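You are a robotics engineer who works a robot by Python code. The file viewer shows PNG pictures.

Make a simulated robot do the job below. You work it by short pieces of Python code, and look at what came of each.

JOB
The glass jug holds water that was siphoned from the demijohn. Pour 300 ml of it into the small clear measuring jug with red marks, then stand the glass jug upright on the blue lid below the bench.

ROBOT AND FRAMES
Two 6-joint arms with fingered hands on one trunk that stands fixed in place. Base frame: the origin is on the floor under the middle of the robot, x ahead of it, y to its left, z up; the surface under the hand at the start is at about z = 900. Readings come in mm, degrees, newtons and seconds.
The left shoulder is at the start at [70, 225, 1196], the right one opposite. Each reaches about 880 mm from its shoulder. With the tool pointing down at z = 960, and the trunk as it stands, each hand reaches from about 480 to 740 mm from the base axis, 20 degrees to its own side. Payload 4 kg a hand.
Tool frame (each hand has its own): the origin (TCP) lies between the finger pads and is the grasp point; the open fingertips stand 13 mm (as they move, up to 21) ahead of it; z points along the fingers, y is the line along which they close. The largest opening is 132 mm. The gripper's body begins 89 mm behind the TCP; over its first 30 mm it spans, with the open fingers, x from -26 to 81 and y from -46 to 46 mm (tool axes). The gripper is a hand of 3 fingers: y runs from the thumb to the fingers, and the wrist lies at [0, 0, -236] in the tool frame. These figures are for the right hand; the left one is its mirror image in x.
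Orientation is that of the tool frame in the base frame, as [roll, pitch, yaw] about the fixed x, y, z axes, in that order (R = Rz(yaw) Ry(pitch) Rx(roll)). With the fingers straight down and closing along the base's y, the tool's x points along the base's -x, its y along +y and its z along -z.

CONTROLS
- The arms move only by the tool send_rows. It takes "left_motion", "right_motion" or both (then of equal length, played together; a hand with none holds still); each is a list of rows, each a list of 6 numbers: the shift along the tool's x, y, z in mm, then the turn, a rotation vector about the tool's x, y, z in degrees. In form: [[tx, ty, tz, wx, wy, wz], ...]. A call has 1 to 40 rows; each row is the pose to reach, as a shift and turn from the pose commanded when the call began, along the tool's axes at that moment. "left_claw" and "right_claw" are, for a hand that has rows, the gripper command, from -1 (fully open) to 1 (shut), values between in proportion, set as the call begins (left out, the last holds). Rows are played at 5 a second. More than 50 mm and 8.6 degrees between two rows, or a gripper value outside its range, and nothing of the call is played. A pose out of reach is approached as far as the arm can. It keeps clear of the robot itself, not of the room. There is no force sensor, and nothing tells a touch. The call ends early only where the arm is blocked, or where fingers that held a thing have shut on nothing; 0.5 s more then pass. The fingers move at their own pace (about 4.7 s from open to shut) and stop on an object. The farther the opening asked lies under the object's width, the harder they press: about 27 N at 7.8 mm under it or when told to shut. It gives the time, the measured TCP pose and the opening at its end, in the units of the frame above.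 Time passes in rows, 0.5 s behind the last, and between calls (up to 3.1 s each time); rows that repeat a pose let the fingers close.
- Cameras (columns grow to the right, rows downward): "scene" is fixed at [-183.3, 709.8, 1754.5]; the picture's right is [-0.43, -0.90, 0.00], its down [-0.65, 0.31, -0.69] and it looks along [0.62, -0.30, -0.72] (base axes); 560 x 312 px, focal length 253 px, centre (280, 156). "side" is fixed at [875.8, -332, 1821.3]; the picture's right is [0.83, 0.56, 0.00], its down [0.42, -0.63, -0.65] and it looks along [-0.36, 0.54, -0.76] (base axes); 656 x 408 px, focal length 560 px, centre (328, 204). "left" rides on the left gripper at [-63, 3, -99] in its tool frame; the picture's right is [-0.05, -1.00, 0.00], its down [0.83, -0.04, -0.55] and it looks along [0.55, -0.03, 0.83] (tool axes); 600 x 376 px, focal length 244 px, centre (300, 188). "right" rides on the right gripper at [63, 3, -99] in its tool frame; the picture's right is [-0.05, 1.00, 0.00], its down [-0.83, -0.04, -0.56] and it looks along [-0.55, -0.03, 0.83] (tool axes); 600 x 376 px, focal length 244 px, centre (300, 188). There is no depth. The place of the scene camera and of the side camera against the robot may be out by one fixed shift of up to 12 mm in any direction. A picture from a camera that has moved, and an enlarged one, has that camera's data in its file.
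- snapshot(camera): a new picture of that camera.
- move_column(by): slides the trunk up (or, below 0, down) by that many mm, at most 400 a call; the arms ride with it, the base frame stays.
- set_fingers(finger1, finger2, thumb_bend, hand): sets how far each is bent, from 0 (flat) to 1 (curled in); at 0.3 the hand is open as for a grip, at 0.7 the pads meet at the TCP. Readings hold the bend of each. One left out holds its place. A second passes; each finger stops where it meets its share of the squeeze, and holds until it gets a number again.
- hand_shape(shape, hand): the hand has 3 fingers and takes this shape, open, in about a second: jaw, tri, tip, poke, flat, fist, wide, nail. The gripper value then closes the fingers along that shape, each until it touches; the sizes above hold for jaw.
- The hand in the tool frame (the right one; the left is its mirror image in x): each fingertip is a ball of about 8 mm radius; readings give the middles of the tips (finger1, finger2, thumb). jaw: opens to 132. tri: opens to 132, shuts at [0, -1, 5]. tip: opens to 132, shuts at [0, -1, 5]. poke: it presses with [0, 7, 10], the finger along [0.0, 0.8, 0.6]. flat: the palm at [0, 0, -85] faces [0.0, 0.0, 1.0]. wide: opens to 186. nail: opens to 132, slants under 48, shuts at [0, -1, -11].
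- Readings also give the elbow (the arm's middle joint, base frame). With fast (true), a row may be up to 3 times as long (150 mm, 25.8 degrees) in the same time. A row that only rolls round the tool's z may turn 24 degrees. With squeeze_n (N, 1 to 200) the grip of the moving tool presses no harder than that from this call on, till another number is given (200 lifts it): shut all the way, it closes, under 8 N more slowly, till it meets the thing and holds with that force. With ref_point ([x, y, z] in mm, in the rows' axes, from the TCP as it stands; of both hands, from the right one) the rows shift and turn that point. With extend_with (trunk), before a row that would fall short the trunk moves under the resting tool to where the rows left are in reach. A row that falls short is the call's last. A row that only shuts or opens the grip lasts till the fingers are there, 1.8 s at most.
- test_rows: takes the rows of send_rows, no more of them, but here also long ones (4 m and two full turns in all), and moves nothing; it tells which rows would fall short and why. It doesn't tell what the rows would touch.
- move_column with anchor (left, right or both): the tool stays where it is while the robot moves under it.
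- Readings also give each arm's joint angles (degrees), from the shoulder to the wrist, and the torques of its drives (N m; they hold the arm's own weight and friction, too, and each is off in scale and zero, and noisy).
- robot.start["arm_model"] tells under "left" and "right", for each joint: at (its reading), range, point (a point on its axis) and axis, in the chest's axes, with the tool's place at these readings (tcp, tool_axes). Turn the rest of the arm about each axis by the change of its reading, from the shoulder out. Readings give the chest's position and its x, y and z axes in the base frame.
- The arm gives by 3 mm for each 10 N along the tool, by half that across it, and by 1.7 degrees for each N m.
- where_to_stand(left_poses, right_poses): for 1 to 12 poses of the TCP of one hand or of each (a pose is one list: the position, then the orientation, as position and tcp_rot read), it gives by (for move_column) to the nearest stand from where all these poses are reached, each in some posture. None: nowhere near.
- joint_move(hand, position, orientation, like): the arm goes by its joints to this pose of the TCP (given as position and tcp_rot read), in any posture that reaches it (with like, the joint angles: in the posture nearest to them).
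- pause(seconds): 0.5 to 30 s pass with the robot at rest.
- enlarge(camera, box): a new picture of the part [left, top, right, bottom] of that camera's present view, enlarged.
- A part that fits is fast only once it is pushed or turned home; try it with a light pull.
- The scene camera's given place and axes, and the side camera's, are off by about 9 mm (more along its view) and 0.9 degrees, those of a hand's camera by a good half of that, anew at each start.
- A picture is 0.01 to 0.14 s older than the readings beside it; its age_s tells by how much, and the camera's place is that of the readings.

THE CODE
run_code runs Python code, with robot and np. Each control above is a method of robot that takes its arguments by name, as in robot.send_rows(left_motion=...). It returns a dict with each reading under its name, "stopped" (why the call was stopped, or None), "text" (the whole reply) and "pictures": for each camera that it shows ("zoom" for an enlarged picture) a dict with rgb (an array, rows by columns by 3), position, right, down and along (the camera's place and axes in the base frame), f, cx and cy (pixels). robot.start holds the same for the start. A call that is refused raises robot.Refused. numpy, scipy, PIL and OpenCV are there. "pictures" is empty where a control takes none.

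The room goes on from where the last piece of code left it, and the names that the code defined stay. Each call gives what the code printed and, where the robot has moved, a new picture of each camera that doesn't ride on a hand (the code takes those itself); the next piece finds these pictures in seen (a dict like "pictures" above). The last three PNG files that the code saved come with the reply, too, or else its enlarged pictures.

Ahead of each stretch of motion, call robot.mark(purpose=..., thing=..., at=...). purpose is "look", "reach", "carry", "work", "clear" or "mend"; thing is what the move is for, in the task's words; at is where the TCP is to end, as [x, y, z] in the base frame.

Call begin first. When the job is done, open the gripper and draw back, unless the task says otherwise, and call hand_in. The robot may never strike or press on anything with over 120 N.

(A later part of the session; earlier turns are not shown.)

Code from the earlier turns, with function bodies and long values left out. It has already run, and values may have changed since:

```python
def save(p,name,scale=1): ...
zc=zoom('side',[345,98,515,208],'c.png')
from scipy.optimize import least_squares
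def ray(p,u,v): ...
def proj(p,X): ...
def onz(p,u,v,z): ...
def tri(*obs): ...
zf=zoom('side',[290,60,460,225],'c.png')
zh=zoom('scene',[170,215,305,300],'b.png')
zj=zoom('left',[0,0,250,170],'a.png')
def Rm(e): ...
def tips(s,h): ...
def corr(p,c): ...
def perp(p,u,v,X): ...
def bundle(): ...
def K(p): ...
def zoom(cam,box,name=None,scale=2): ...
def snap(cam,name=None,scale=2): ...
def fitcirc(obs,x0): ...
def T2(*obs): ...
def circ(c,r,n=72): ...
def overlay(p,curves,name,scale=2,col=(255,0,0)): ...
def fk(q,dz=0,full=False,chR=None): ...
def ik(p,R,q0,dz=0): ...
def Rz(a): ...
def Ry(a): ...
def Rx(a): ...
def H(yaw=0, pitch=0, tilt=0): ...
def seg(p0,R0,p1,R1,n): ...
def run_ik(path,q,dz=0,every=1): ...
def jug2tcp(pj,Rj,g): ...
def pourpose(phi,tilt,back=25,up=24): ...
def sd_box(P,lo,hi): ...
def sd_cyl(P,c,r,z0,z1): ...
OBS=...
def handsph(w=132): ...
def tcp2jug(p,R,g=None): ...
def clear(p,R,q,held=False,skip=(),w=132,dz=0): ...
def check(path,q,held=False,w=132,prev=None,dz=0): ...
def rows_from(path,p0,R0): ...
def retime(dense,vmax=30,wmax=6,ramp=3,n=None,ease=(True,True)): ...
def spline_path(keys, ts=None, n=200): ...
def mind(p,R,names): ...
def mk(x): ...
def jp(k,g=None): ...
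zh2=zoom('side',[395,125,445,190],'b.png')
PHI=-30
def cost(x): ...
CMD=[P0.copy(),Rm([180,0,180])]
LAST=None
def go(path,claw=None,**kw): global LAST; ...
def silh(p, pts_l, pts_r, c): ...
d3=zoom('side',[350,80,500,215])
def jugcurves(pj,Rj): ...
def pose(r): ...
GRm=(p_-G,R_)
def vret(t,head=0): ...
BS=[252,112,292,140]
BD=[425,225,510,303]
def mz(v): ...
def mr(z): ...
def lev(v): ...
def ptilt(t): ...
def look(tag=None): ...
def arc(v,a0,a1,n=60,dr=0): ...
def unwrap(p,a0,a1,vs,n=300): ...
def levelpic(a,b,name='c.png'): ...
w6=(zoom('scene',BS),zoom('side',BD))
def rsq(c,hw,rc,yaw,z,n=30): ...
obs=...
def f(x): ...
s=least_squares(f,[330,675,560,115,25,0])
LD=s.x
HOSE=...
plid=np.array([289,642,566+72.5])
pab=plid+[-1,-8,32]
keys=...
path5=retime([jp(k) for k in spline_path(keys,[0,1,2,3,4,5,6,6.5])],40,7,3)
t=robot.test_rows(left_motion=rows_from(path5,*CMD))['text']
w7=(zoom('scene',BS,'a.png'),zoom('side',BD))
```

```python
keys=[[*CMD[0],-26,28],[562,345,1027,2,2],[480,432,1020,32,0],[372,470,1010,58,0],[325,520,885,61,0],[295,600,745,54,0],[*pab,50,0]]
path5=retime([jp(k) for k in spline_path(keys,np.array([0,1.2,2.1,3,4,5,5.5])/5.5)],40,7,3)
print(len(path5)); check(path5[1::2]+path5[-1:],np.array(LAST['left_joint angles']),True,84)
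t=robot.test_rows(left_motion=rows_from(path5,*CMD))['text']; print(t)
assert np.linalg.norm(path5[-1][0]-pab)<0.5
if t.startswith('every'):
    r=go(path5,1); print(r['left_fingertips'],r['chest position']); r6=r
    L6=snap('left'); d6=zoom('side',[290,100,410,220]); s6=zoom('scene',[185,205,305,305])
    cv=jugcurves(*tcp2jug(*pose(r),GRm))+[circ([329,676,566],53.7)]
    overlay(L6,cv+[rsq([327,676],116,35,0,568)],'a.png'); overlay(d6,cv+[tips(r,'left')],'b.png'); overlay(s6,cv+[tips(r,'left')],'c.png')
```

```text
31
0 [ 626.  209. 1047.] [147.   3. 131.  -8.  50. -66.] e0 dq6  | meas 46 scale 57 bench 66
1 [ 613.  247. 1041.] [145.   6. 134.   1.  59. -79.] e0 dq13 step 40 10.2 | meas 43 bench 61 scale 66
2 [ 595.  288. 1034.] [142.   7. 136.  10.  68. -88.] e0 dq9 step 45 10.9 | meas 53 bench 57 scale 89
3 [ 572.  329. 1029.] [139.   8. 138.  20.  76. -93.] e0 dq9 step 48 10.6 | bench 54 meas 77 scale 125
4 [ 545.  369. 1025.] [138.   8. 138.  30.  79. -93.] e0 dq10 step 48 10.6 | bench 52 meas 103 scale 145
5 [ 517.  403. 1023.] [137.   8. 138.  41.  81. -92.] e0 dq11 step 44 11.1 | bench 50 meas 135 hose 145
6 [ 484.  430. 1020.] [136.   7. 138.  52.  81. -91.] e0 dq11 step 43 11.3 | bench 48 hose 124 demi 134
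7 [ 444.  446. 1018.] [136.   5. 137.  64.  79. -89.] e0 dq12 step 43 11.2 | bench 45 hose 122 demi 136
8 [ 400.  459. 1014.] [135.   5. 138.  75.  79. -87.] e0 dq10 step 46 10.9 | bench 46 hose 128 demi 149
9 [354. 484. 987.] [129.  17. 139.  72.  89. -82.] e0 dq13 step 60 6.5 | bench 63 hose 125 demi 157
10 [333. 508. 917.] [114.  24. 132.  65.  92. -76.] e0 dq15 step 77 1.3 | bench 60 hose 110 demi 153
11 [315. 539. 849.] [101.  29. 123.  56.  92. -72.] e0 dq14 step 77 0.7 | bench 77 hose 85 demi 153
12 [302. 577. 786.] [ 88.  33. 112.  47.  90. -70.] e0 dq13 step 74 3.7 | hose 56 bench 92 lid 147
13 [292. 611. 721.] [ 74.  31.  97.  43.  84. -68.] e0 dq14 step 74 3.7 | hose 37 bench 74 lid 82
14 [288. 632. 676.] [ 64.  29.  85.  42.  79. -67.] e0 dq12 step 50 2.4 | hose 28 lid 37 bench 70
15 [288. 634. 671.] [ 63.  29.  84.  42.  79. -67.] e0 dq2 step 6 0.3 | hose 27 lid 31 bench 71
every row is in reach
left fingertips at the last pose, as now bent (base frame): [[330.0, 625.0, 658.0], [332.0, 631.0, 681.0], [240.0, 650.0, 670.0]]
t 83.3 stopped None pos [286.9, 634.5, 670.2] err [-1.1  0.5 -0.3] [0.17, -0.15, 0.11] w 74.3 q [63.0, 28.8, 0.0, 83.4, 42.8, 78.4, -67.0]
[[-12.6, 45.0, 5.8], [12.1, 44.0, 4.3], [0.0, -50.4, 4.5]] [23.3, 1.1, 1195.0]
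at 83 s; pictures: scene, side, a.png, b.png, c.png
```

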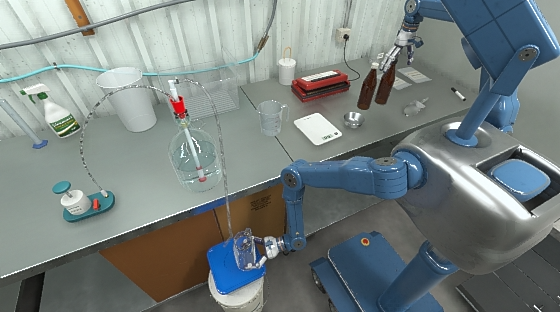

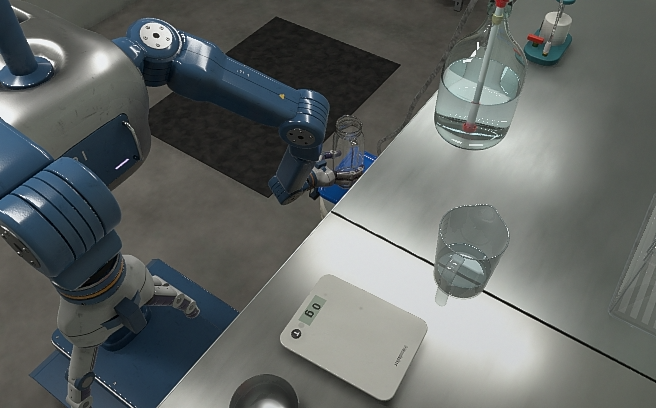

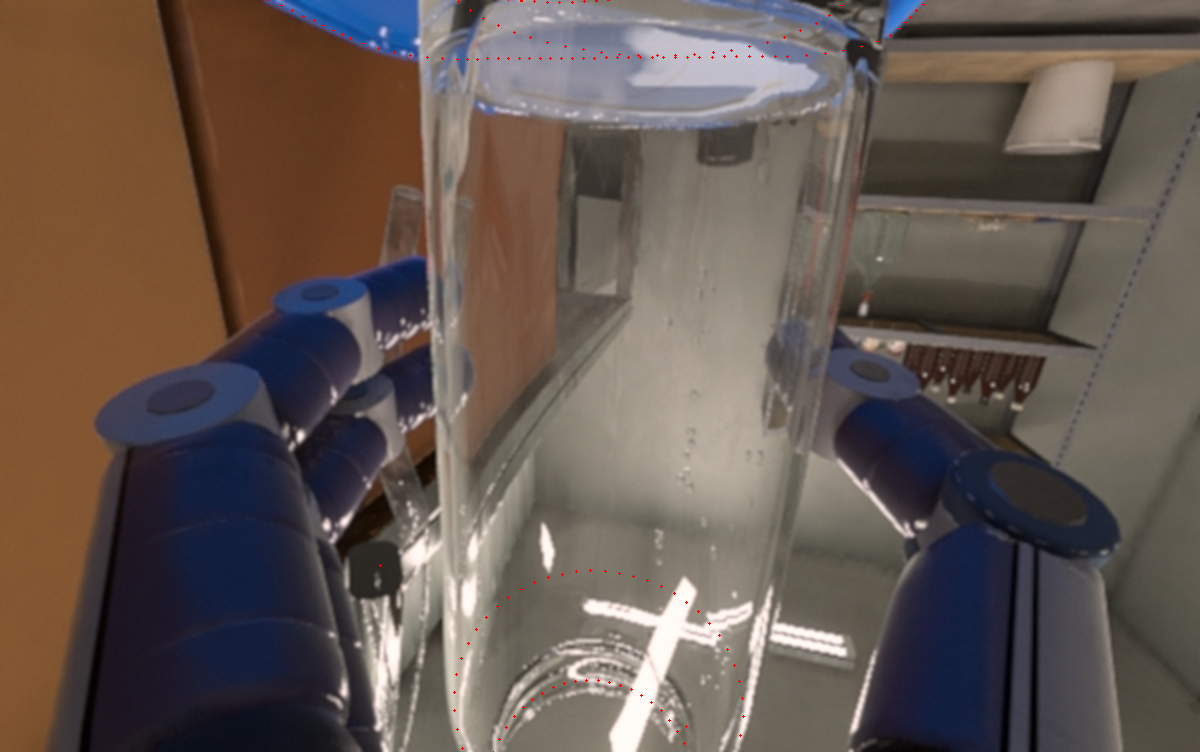

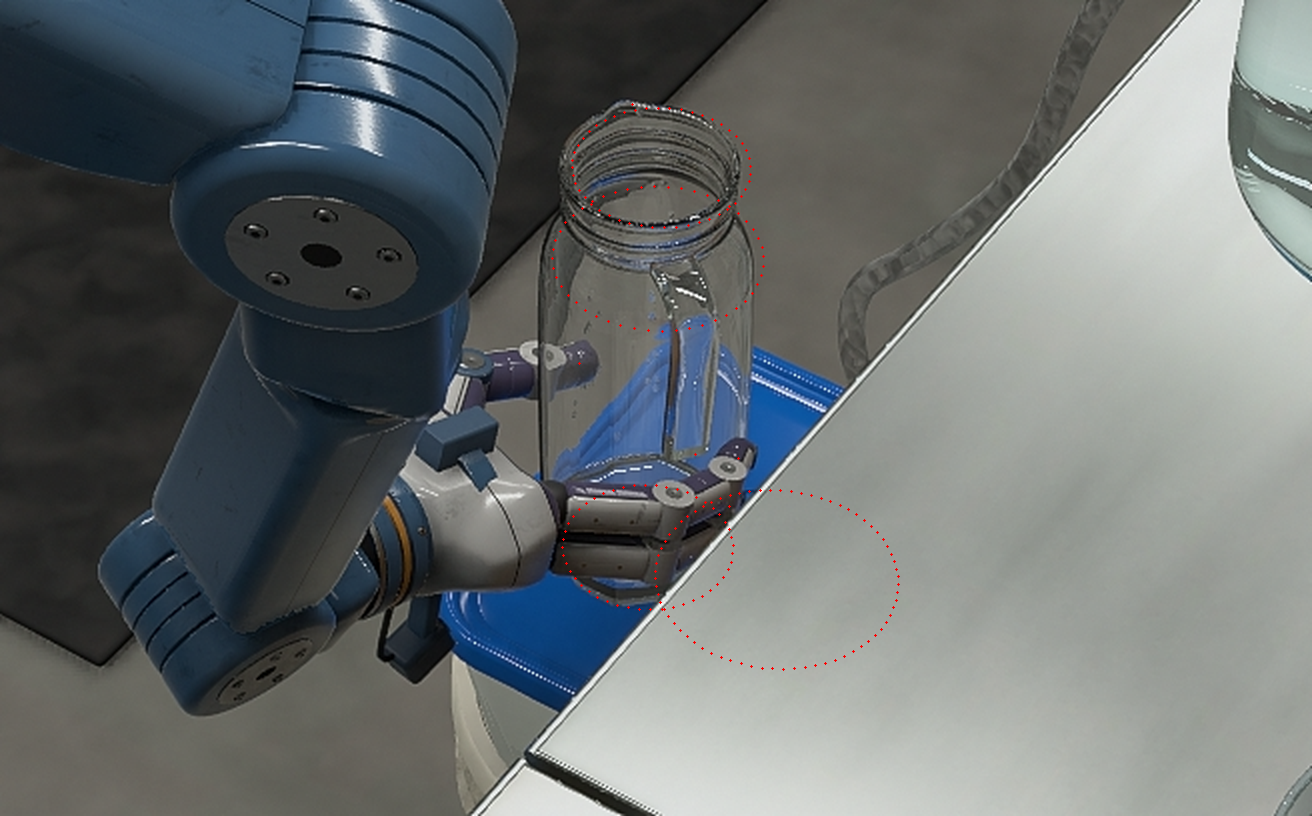

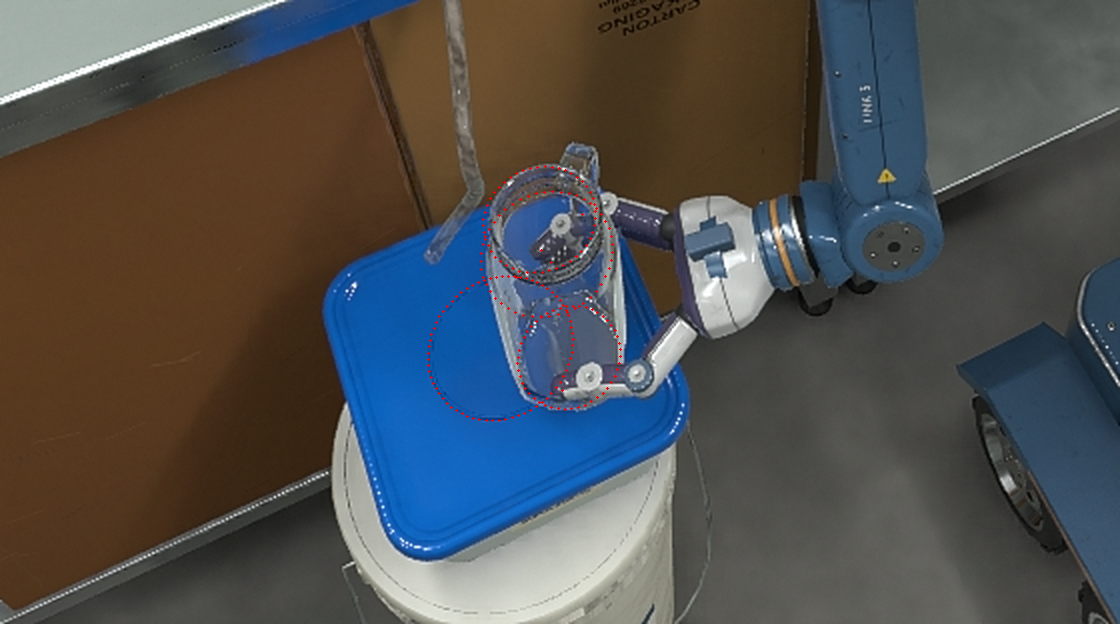

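```python
print(T2((zh,463,230),(L6,406,193)), r6['left_joint torques'])
Rl=CMD[1].copy(); plid=np.array([291,644,565+72.5])
pd=retime([jp(k) for k in spline_path([[*CMD[0],50,0],[290.5,642,652,50,0],[*plid,50,0]])],8,6,3)
r=go(pd,1); print(r['left_joint torques'],r['left_fingertips'])
L7=snap('left'); d7=zoom('side',[305,115,395,205]); s7=zoom('scene',[195,222,285,298])
cv=jugcurves(*tcp2jug(*pose(r),GRm))
overlay(L7,cv+[rsq([327,676],112,32,0,568),circ([329,676,565],53.7)],'a.png'); overlay(d7,[],'b.png'); overlay(s7,[],'c.png')
```

```text
(array([384.3, 702.9, 633.9]), array([0.9, 0.9])) [15.08, 4.09, -0.45, -0.21, 0.71, 2.31, 0.07]
t 85.2 stopped None pos [291.2, 643.9, 638.7] err [ 0.2 -0.1  1.2] [0.26, -0.2, 0.12] w 74.5 q [56.2, 26.1, 0.0, 72.6, 46.4, 73.3, -68.6]
[14.17, 4.57, -0.48, -0.04, 0.44, 1.81, 0.01] [[-12.6, 45.0, 5.8], [12.1, 44.0, 4.3], [0.0, -50.4, 4.5]]
at 85 s; pictures: scene, side, a.png, b.png, c.png
```

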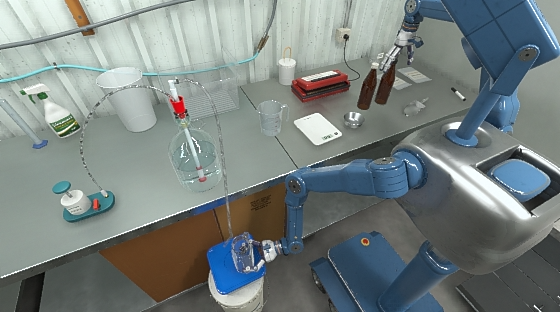

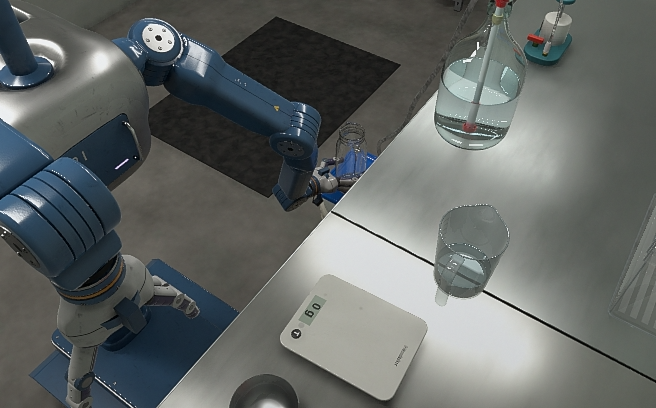

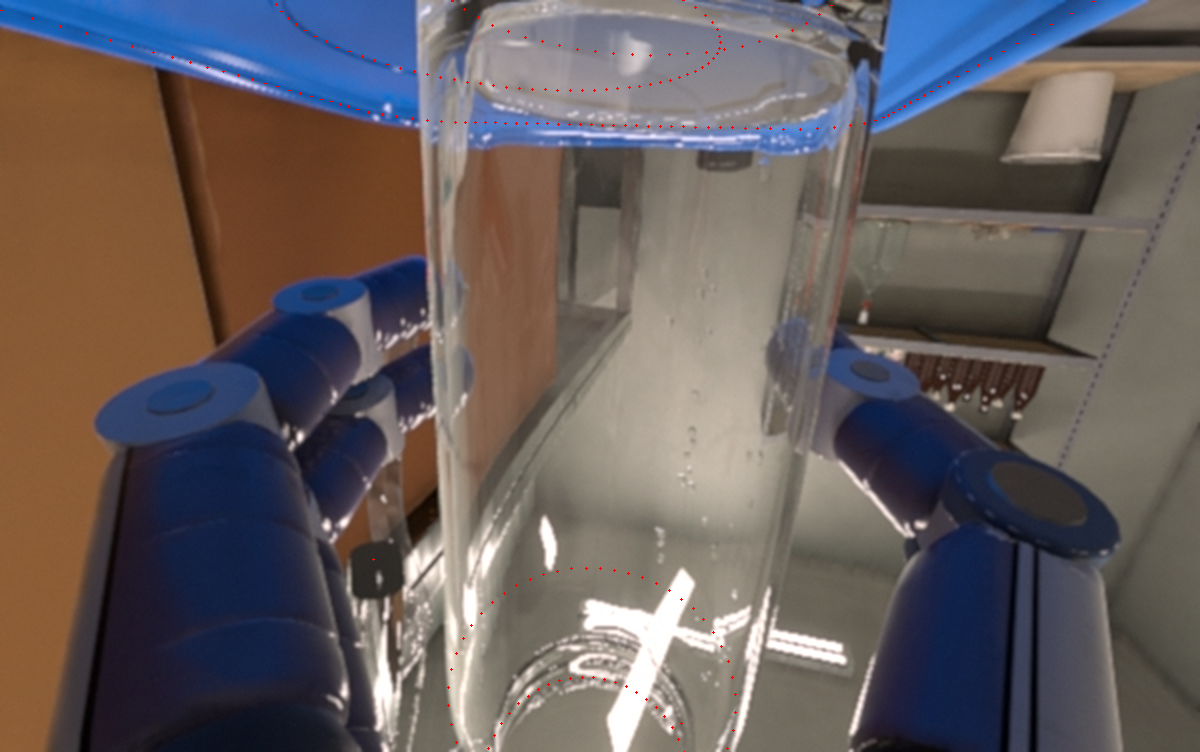

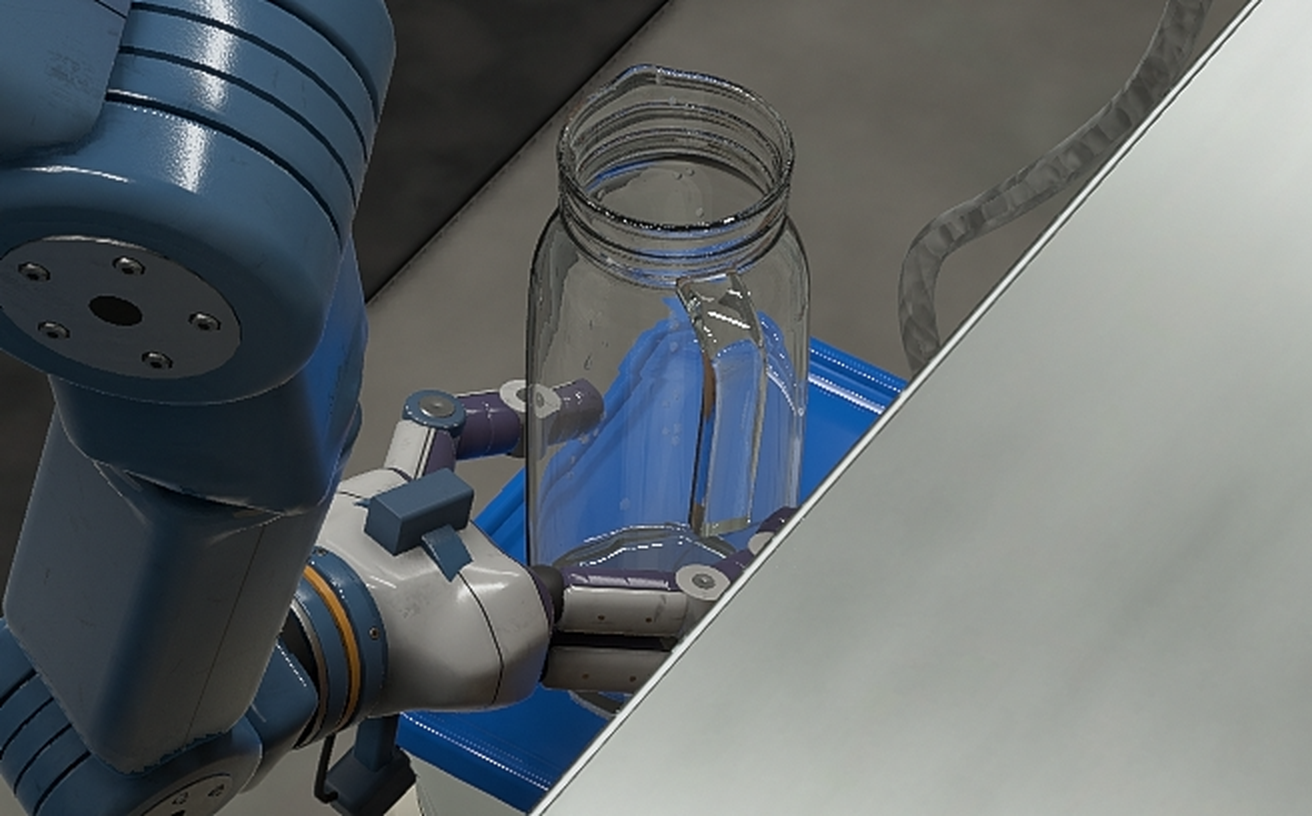

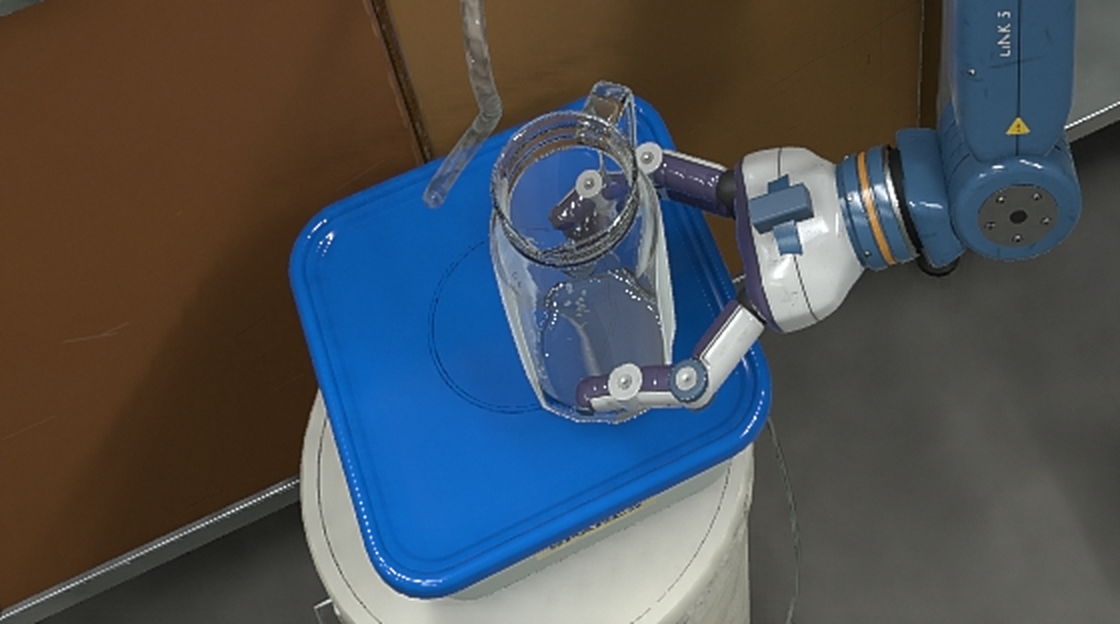

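```python
back=-(Rz(76)@[1,0,0])
pend=plid+back*135+[0,0,35]
pw=retime([jp(k) for k in spline_path([[*plid,50,0],[*(plid+back*65+[0,0,3]),50,0],[*pend,50,0]])],24,6,2)
t=robot.test_rows(left_motion=rows_from(pw,*CMD))['text']; print(t)
assert t.startswith('every')
robot.mark(purpose='clear',thing='glass jug',at=[float(v) for v in pend])
r=go([(plid,Rl)],-1)
if r['left_gripper_width']>108:
    r=go(pw,-1)
L8=snap('left'); s8=zoom('scene',[195,222,285,298],'b.png'); d8=zoom('side',[330,100,560,330],'c.png')
overlay(L8,jugcurves(np.array([291,644,565.]),Rz(50)),'a.png')
```

```text
every row is in reach
left fingertips at the last pose, as now bent (base frame): [[302.0, 504.0, 660.0], [302.0, 510.0, 683.0], [210.0, 529.0, 672.0]]
t 86.5 stopped None pos [290.2, 642.1, 639.1] err [-0.8 -1.9  1.6] [0.06, -0.17, 0.02] w 132.0 q [56.1, 26.1, 0.0, 72.5, 46.4, 73.2, -68.5]
t 89.1 stopped None pos [258.8, 513.5, 672.8] err [0.5 0.5 0.3] [0.07, -0.15, 0.12] w 132.0 q [61.9, 11.7, 0.0, 94.6, 58.6, 86.0, -57.5]
at 89 s; pictures: scene, side, b.png, c.png, a.png
```

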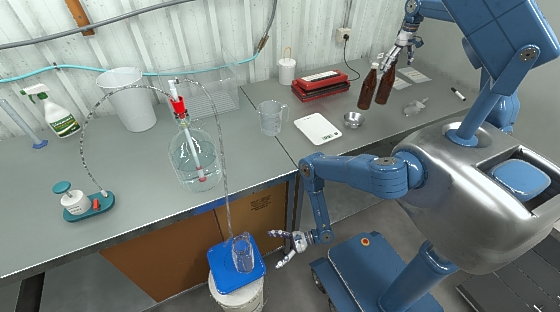

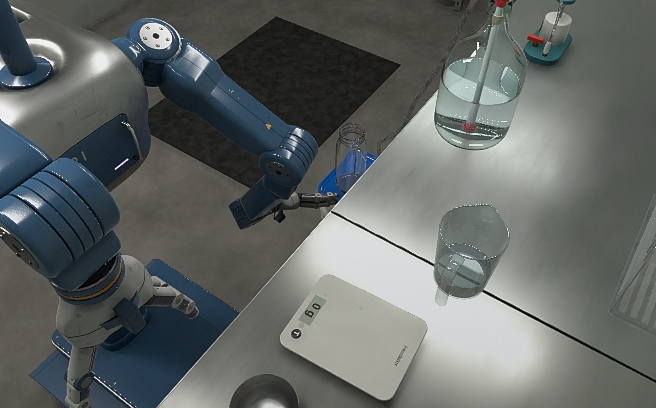

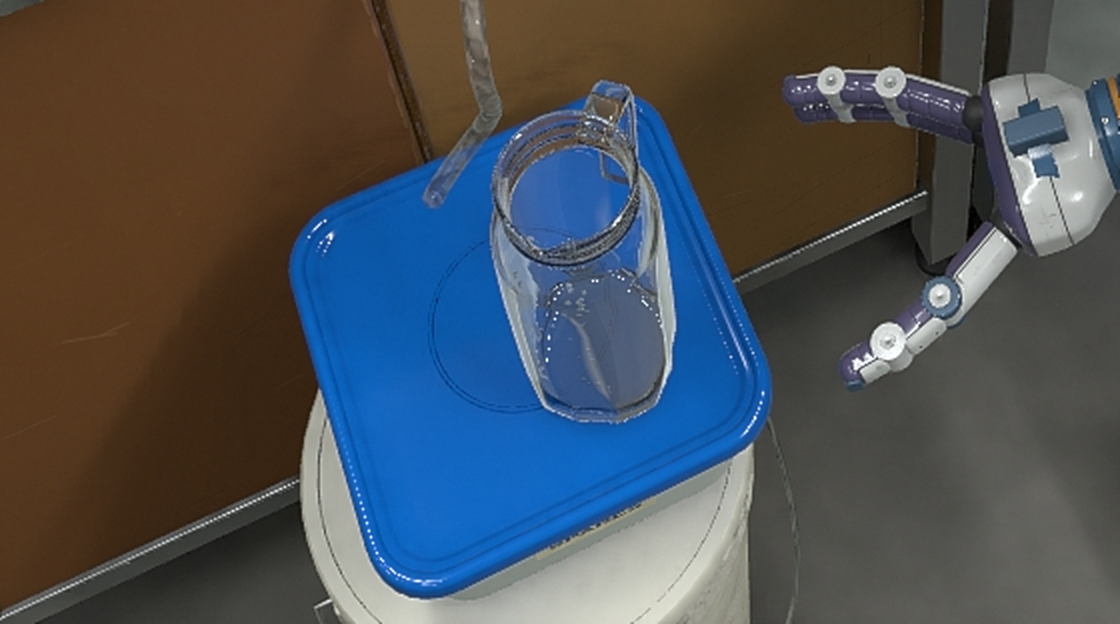

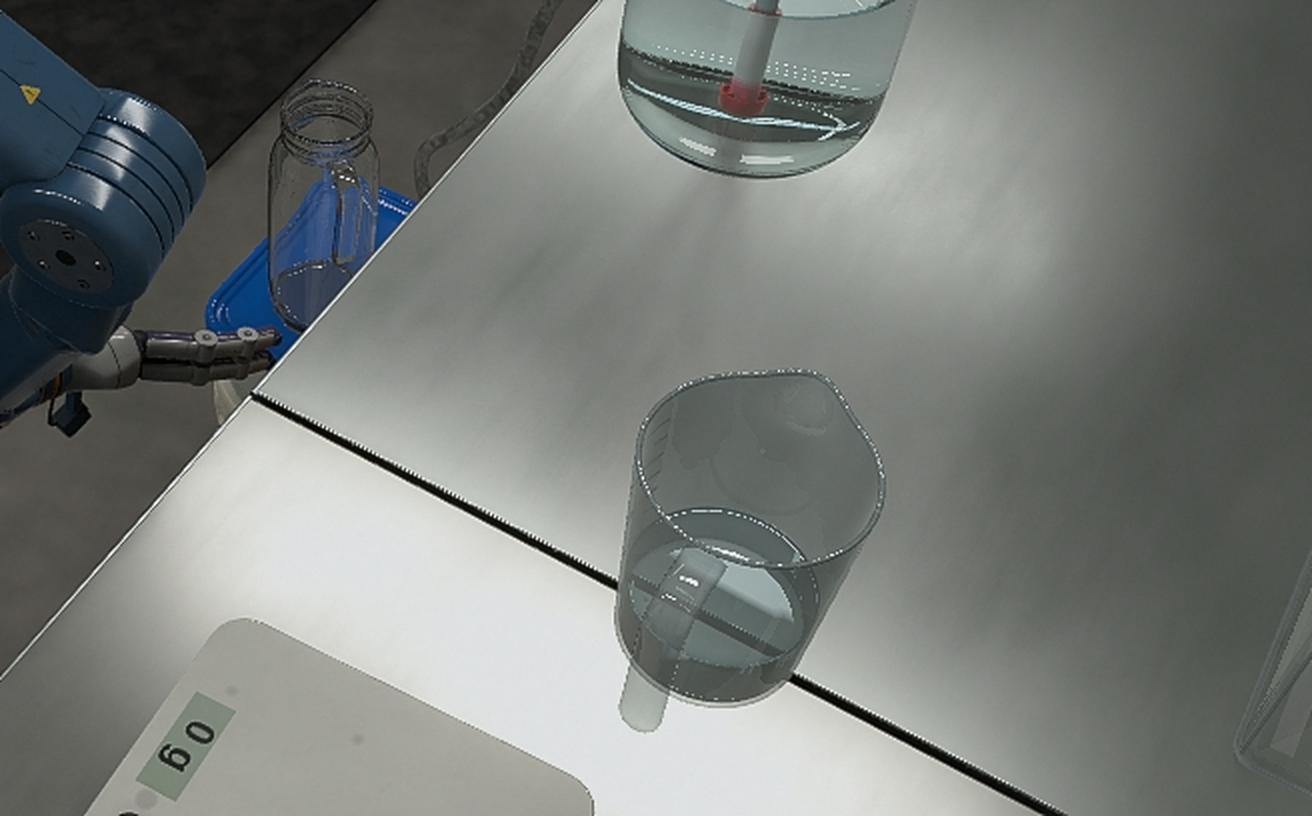

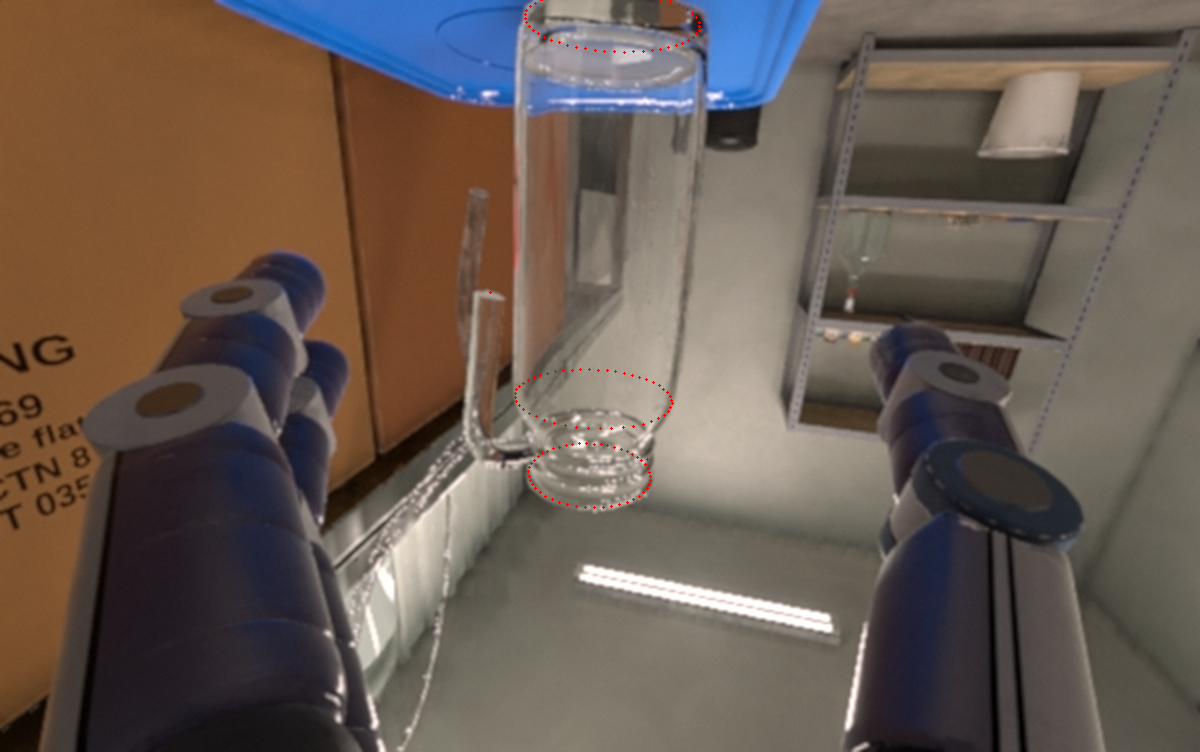

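Request:
hand_in()

```text
Handed in.
```

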